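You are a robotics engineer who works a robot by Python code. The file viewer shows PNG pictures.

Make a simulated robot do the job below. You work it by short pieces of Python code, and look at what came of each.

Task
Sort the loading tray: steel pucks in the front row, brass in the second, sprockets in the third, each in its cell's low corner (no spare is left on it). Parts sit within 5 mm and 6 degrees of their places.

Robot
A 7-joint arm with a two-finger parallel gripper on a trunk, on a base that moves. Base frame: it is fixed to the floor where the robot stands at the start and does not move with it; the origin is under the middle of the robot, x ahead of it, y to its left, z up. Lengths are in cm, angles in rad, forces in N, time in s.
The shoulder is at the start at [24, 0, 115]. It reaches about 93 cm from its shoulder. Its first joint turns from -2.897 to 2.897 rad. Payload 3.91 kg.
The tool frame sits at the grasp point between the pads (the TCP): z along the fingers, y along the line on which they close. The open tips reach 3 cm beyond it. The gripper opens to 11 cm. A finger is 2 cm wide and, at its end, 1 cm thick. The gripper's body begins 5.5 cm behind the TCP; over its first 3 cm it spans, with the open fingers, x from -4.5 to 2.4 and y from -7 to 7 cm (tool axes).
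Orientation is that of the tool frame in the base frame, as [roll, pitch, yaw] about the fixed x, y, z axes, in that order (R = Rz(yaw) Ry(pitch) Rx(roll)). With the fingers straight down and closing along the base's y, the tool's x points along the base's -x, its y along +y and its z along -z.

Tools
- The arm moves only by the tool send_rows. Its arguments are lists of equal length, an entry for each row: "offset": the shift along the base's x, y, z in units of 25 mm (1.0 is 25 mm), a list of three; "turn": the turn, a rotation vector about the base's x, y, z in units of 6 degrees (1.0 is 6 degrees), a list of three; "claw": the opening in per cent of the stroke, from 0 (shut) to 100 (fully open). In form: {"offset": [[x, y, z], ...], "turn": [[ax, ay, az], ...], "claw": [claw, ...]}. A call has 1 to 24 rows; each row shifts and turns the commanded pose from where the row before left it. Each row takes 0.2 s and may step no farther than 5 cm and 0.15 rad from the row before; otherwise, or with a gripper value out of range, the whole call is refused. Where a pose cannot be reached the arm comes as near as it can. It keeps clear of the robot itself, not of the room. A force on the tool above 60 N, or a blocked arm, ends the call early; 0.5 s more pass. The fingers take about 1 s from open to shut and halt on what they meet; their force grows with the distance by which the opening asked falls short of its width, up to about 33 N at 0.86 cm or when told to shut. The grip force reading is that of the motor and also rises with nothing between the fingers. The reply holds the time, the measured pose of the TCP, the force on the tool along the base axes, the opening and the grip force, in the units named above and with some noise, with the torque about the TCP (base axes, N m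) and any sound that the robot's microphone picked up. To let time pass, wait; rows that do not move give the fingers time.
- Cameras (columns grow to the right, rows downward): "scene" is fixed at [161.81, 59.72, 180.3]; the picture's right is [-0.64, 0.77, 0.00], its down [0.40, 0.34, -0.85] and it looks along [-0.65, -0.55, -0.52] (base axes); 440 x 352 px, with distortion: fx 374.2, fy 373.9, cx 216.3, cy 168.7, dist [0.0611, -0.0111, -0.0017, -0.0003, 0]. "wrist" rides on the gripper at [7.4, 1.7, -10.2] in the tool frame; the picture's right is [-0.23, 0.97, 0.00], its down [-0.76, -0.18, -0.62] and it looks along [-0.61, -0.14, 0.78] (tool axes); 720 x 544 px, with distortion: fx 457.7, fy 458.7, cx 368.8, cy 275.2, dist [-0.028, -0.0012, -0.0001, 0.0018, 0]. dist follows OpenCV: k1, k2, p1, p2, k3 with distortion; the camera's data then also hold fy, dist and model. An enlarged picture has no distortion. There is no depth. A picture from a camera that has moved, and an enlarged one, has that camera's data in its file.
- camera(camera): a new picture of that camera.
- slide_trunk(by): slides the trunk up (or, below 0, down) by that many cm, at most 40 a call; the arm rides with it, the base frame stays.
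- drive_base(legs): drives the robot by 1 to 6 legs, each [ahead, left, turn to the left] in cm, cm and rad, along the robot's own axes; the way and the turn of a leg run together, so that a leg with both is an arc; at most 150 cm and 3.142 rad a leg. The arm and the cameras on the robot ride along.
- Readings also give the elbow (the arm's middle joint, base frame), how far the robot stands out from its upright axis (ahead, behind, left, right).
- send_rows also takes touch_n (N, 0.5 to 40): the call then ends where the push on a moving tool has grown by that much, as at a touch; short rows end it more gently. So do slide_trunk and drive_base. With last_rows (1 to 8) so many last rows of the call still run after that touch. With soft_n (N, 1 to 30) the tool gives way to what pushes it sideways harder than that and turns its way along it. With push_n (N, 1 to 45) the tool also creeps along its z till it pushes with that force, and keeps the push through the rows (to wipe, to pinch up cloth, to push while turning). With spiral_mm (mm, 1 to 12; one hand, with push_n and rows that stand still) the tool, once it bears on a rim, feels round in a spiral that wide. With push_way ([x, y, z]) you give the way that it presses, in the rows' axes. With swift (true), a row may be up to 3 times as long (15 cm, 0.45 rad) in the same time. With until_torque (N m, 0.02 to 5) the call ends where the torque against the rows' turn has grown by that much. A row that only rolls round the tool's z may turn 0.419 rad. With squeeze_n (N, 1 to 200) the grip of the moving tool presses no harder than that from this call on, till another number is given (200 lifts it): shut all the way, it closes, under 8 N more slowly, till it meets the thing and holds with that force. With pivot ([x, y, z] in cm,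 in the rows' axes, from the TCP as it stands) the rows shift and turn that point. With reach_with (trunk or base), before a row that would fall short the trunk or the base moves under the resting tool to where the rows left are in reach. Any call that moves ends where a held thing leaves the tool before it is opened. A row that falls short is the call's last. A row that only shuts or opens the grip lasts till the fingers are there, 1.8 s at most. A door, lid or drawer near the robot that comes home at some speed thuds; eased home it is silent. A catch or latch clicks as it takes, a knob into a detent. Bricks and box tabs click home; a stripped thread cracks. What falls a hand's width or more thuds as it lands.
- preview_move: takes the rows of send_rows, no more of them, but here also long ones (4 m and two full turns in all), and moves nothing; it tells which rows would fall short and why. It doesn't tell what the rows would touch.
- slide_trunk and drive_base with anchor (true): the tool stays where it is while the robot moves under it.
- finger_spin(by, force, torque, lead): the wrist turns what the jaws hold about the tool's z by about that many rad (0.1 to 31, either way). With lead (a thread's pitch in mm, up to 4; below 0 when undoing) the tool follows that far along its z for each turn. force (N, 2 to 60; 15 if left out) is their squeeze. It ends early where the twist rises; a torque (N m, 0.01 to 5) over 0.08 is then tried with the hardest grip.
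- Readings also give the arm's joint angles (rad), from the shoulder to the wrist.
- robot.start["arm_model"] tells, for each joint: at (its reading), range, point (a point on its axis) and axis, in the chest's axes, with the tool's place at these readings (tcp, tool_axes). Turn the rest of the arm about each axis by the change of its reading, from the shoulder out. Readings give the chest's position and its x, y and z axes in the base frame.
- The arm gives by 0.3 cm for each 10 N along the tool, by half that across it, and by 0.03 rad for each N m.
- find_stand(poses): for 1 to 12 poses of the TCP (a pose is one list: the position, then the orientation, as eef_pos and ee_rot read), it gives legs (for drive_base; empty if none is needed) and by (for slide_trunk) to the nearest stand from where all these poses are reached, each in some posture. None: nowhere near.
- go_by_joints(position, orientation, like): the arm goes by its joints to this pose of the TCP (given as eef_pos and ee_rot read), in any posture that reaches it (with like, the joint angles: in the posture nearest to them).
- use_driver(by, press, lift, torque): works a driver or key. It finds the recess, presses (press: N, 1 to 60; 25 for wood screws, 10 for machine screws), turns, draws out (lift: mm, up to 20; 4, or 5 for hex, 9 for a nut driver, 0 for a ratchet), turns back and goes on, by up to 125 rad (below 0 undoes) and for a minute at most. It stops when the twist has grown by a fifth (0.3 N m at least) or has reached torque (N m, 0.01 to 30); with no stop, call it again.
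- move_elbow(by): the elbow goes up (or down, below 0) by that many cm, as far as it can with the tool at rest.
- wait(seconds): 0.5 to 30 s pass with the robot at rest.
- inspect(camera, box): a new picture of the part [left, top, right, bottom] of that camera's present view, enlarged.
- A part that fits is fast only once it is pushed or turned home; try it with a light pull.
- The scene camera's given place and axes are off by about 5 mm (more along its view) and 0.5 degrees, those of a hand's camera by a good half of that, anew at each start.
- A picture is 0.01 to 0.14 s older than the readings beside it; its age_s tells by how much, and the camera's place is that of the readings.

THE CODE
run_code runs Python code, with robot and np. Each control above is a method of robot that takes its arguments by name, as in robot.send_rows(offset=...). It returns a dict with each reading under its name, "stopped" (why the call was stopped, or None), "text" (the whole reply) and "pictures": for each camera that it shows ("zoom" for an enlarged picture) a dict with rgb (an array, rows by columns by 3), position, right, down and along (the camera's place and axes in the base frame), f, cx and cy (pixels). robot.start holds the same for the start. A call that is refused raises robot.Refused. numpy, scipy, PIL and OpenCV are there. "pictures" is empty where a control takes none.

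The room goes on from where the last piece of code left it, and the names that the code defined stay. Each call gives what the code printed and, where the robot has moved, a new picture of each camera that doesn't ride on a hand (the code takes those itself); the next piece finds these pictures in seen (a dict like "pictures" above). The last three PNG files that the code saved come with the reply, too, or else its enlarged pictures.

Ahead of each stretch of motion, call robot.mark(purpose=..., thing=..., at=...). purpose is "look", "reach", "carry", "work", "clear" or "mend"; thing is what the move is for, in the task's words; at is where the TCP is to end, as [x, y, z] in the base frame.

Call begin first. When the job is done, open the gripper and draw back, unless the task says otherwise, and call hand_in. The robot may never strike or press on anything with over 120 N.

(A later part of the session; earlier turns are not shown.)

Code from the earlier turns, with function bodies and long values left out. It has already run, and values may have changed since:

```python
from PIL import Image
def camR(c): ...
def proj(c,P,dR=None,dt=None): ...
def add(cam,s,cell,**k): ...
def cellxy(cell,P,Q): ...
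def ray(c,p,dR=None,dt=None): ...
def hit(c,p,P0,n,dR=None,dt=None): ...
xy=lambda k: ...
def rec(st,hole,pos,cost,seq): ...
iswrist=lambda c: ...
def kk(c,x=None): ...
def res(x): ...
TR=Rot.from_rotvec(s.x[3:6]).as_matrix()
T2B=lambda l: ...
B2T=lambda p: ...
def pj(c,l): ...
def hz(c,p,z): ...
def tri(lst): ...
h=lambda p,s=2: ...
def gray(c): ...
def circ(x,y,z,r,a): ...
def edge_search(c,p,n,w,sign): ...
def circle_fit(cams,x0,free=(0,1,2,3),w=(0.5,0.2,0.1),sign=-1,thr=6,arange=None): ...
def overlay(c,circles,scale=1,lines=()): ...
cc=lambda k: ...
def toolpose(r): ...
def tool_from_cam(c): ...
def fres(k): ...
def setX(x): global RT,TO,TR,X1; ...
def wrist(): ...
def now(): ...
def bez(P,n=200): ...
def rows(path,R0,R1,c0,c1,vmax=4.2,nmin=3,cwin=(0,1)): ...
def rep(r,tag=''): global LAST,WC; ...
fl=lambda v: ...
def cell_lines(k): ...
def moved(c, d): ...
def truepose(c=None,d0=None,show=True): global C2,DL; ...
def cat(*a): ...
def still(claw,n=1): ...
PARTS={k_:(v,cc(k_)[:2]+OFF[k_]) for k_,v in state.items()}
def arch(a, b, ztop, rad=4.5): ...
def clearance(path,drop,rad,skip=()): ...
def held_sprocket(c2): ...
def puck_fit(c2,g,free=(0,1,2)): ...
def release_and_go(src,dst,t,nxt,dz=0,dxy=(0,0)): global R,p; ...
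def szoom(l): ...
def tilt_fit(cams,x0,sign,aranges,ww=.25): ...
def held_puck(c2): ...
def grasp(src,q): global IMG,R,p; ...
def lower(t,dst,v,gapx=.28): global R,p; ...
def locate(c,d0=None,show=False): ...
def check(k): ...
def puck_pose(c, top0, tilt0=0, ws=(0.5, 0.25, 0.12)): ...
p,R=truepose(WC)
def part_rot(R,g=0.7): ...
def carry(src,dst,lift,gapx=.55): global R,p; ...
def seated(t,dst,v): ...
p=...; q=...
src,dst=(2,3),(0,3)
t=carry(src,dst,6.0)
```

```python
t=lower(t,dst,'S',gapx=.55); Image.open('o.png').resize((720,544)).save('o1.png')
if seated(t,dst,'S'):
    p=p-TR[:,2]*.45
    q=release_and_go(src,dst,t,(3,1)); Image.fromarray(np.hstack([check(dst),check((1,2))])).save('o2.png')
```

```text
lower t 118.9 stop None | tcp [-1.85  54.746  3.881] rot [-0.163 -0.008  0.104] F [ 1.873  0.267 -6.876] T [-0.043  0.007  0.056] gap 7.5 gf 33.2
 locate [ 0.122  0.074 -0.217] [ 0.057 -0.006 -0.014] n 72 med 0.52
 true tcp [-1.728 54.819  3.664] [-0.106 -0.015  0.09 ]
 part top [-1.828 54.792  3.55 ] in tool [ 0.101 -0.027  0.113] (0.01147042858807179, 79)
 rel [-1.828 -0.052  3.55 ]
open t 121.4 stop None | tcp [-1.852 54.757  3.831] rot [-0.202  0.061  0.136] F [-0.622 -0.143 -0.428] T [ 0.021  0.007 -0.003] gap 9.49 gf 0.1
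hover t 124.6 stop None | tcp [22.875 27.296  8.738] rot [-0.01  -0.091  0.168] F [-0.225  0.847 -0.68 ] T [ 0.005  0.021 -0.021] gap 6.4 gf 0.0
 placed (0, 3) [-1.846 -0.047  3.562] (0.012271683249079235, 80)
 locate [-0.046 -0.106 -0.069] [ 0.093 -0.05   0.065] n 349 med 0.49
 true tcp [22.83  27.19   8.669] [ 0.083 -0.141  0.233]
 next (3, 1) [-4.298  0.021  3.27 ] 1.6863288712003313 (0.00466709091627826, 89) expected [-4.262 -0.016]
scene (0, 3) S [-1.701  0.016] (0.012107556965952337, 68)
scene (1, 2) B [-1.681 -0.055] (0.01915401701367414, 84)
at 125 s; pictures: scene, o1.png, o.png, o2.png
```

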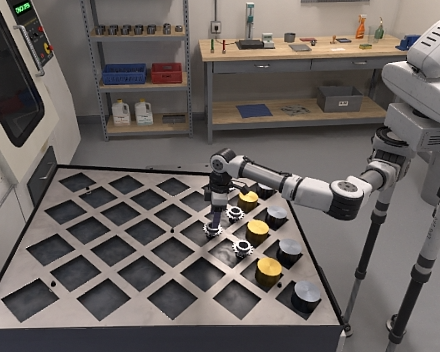

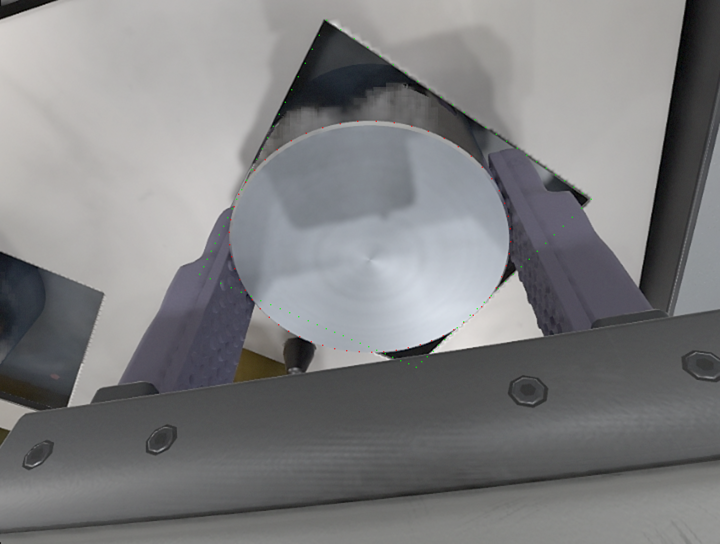

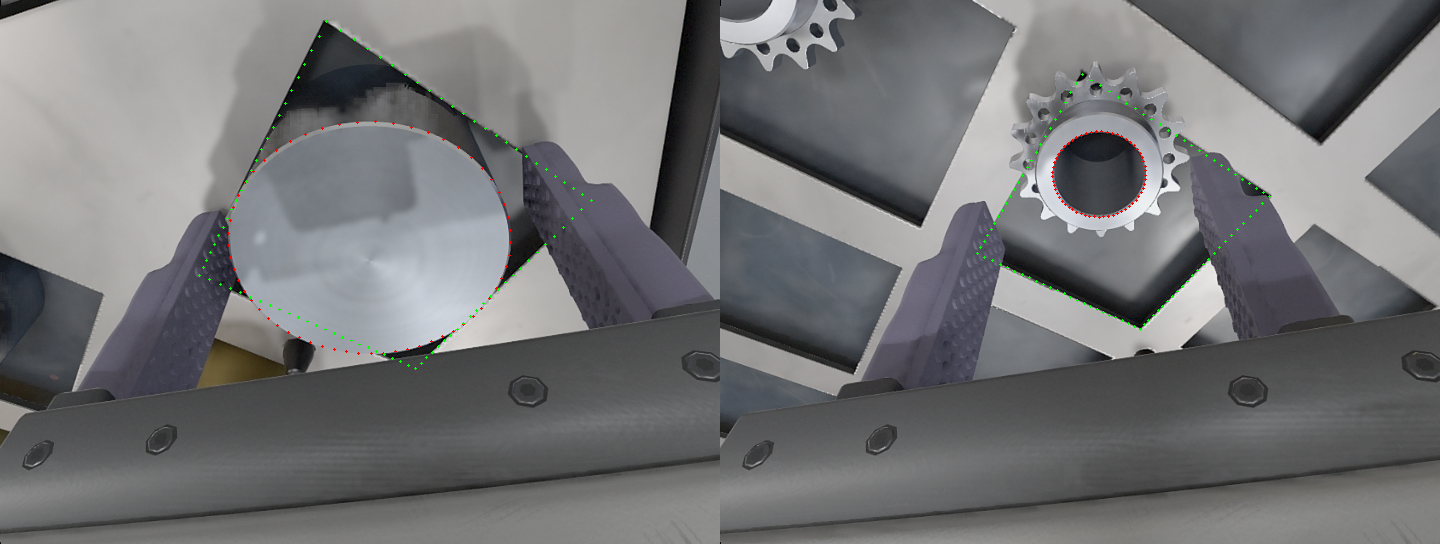

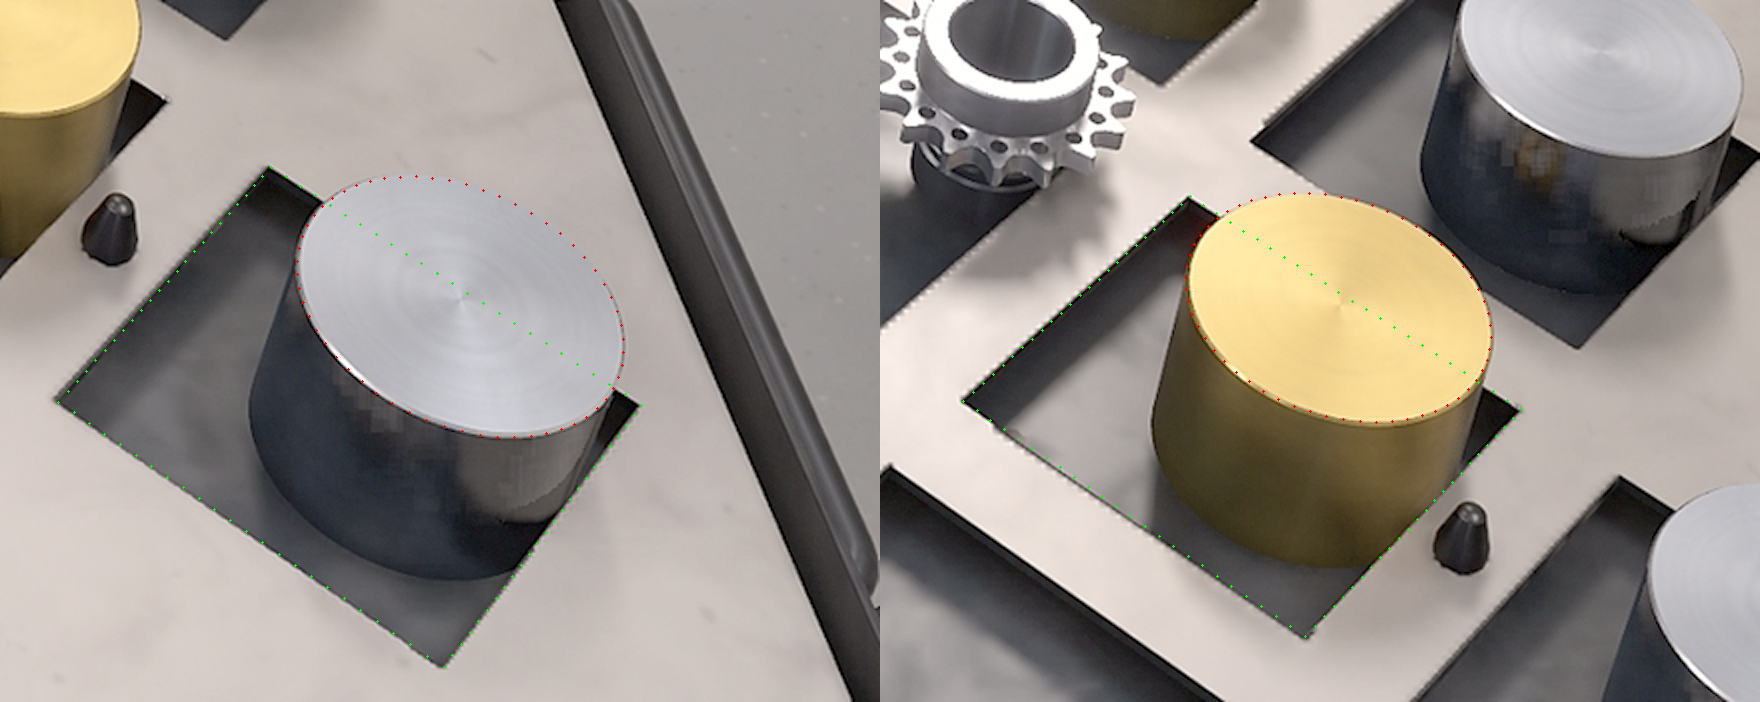

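```python
src,dst=(3,1),(2,3)
_arch=arch
def arch(a,b,ztop,rad=4.5):
    a=np.array(a,float); a2=a+[.3,0,.4]
    return np.vstack([np.linspace(a,a2,10),_arch(a2,b,ztop,rad)])
t0=grasp(src,q); t=carry(src,dst,7.0,gapx=.42); arch=_arch
t=lower(t,dst,'K',gapx=.42); print(seated(t,dst,'K'))
```

```text
grip t 126.6 stop None | tcp [23.081 27.672  5.62 ] rot [-0.057  0.316  0.027] F [ 0.421  0.424 -0.052] T [-0.012  0.014  0.022] gap 4.49 gf 32.7
 locate [-0.022 -0.142 -0.144] [ 0.09  -0.007  0.007] n 210 med 0.56
 true tcp [23.059 27.53   5.476] [0.033 0.308 0.034]
 part top [22.918 27.509  3.481] in tool [ 0.131 -0.021  1.996] (0.004307166652125938, 89)
clearance 2.049999999999999
carry t 129.7 stop None | tcp [14.4   55.081  8.697] rot [ 0.06   0.217 -0.033] F [-0.078  0.065 -2.408] T [-0.022 -0.035 -0.007] gap 4.49 gf 33.2
 aim [14.418 54.844  8.576]
 locate [ 0.209 -0.15  -0.191] [ 0.051 -0.026 -0.031] n 262 med 0.46
 true tcp [14.608 54.93   8.507] [ 0.111  0.19  -0.064]
 part top [14.459 54.918  6.529] in tool [ 0.143 -0.017  1.978] (0.005095169111314468, 88)
 rel [-3.779  0.073  6.529]
lower t 131.6 stop None | tcp [13.839 55.002  5.42 ] rot [-0.079  0.252 -0.053] F [-0.18  -0.287 -1.488] T [-0.017  0.035  0.032] gap 4.49 gf 32.8
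 locate [ 0.212 -0.202 -0.077] [ 0.049 -0.02  -0.015] n 147 med 0.82
 true tcp [14.051 54.8    5.343] [-0.03   0.232 -0.068]
 part top [13.914 54.779  3.346] in tool [ 0.129 -0.02   1.998] (0.004659298315535909, 90)
 rel [-4.325 -0.065  3.346]
True
at 132 s; pictures: scene, o.png
```

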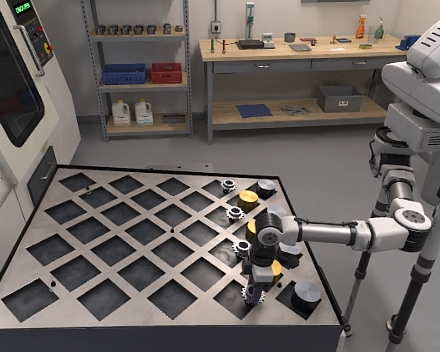

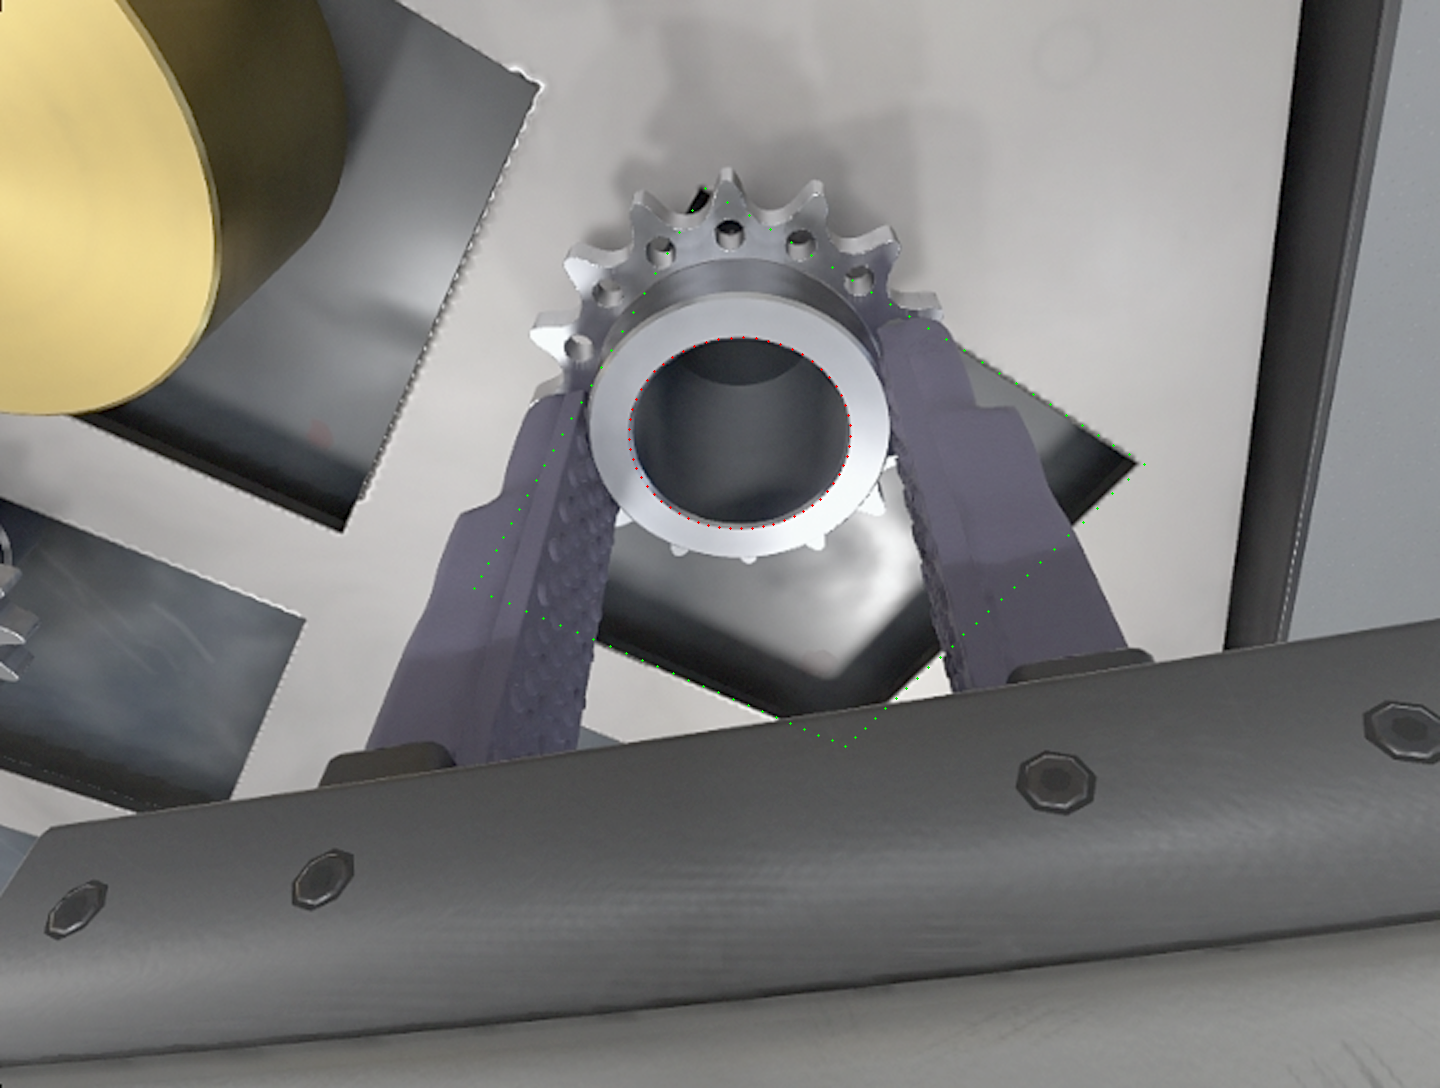

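```python
PARTS.pop(src); PARTS[dst]=('K',t[:2].copy())
a=B2T(p); b=np.array([-8,53,24.])
rw=rows(T2B(bez([a,a+[0,0,9],a+[0,0,16],b])),R,R,57,100,vmax=4.2,cwin=(.2,.7))
pv=robot.preview_move(**rw); print(pv['text']); assert 'every row' in pv['text']
robot.mark(purpose='clear',thing='sprocket',at=fl(T2B(b)))
r=robot.send_rows(**still(57)); rep(r,'open'); assert r['finger_gap']>5.8
r=robot.send_rows(**rw); rep(r,'back')
ims=[check(k_)[120:620,190:690] for k_ in sorted(PARTS)]; ims.insert(7,np.zeros_like(ims[0]))
Image.fromarray(np.vstack([np.hstack(ims[i:i+4]) for i in(0,4,8)])).resize((1600,1200),Image.LANCZOS).save('o.png')
z=robot.inspect(camera='scene',box=[170,165,350,335])['pictures']['zoom']; Image.fromarray(z['rgb']).resize((880,702),Image.LANCZOS).save('o1.png')
Image.fromarray(WC['rgb']).save('o2.png')
```

```text
every row is in reach
open t 132.3 stop None | tcp [13.84  55.004  5.43 ] rot [-0.07   0.254 -0.05 ] F [-0.08  -0.282  0.514] T [0.015 0.    0.008] gap 6.3 gf 0.2
back t 134.9 stop None | tcp [-8.234 53.176 24.262] rot [ 0.093 -0.057  0.204] F [ 0.15   0.352 -0.523] T [-0.018 -0.014 -0.028] gap 10.83 gf 0.1
scene (0, 0) S [-1.708  0.103] (0.0513596462280681, 89)
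scene (0, 1) S [-1.653  0.147] (0.027426054847893955, 68)
scene (0, 2) S [-1.662  0.093] (0.016732145641213725, 64)
scene (0, 3) S [-1.693  0.009] (0.01710755100025052, 69)
scene (1, 0) B [-1.555 -0.039] (0.023493430386884118, 80)
scene (1, 1) B [-1.743 -0.076] (0.022037358511549643, 82)
scene (1, 2) B [-1.682 -0.059] (0.019007786279900962, 81)
scene (2, 0) K [-4.136 -0.005] (0.017678808345315433, 90)
scene (2, 1) K [-4.221  0.133] (0.01268500721803234, 90)
scene (2, 2) K [-4.237 -0.151] (0.01514219158681962, 90)
scene (2, 3) K [-4.286 -0.021] (0.011330012592602245, 90)
at 135 s; pictures: scene, o.png, o1.png, o2.png
```

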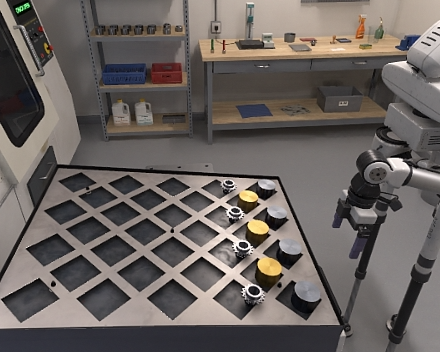

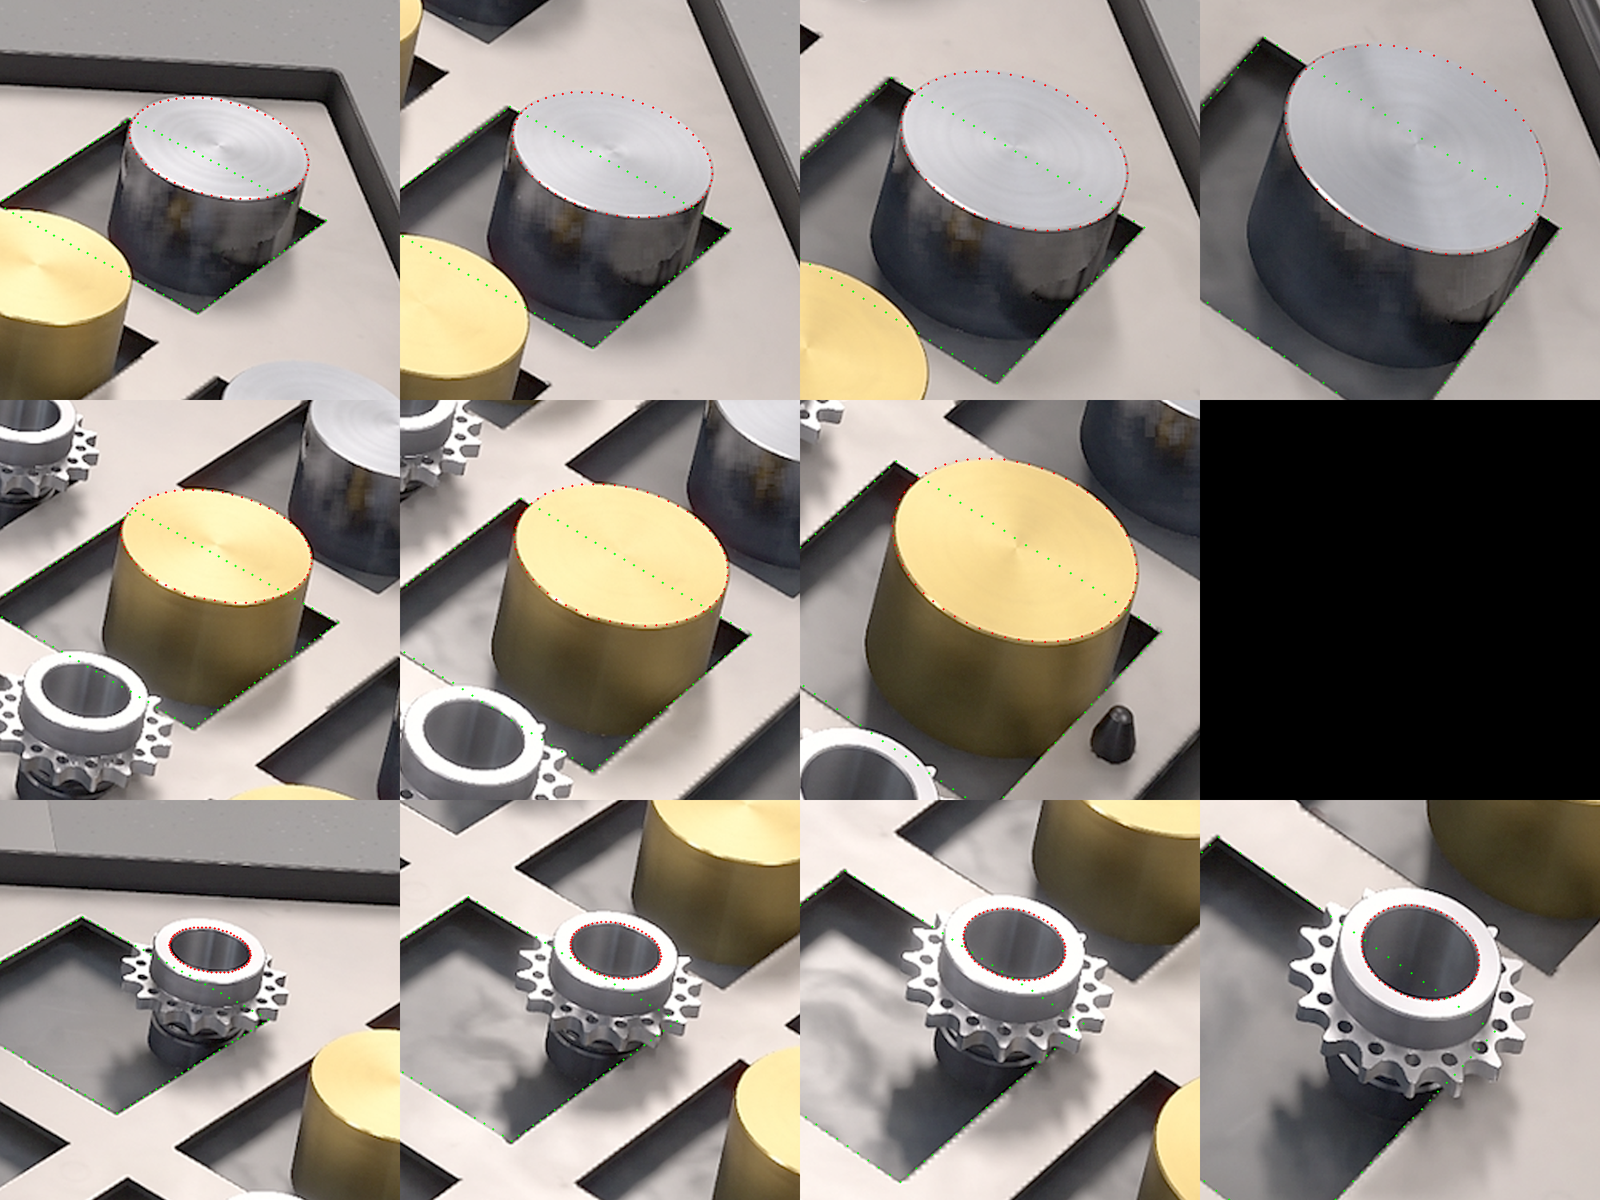

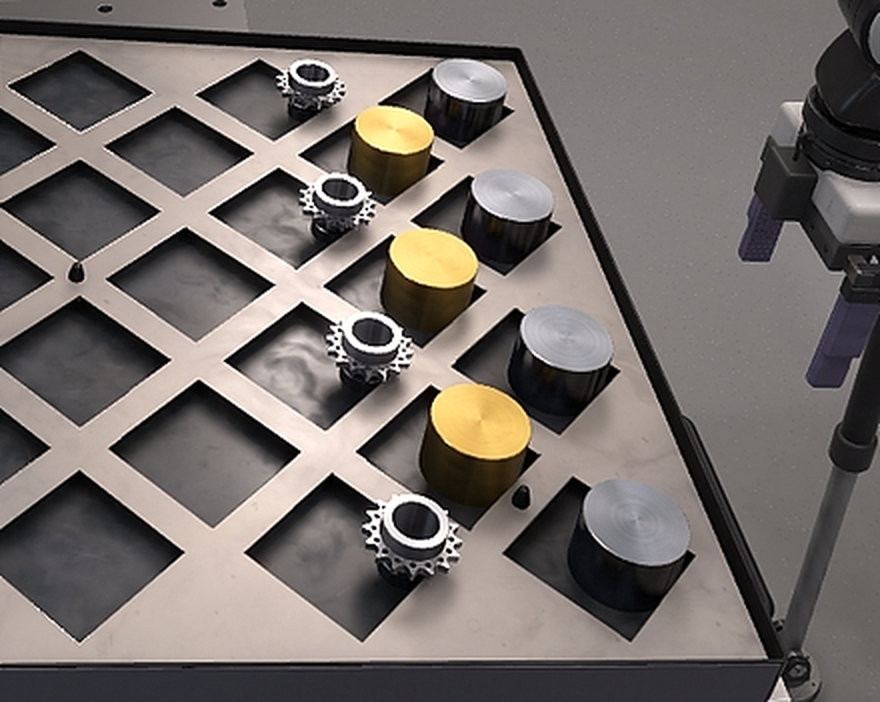

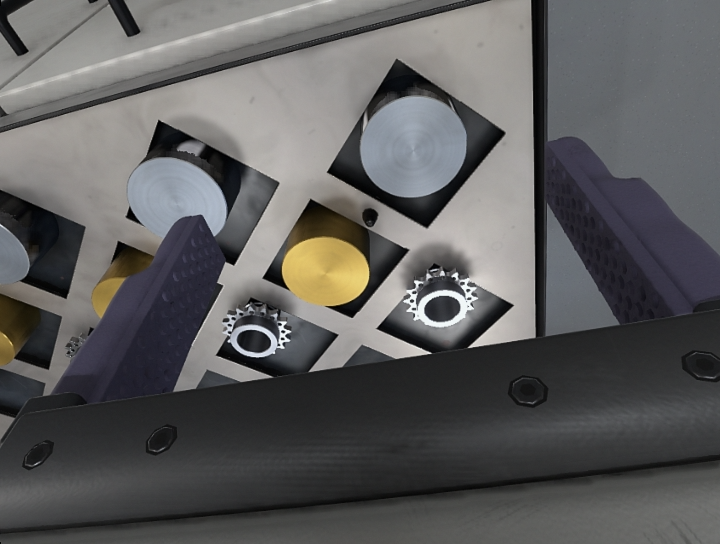

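Request:
hand_in()

```text
Handed in.
```

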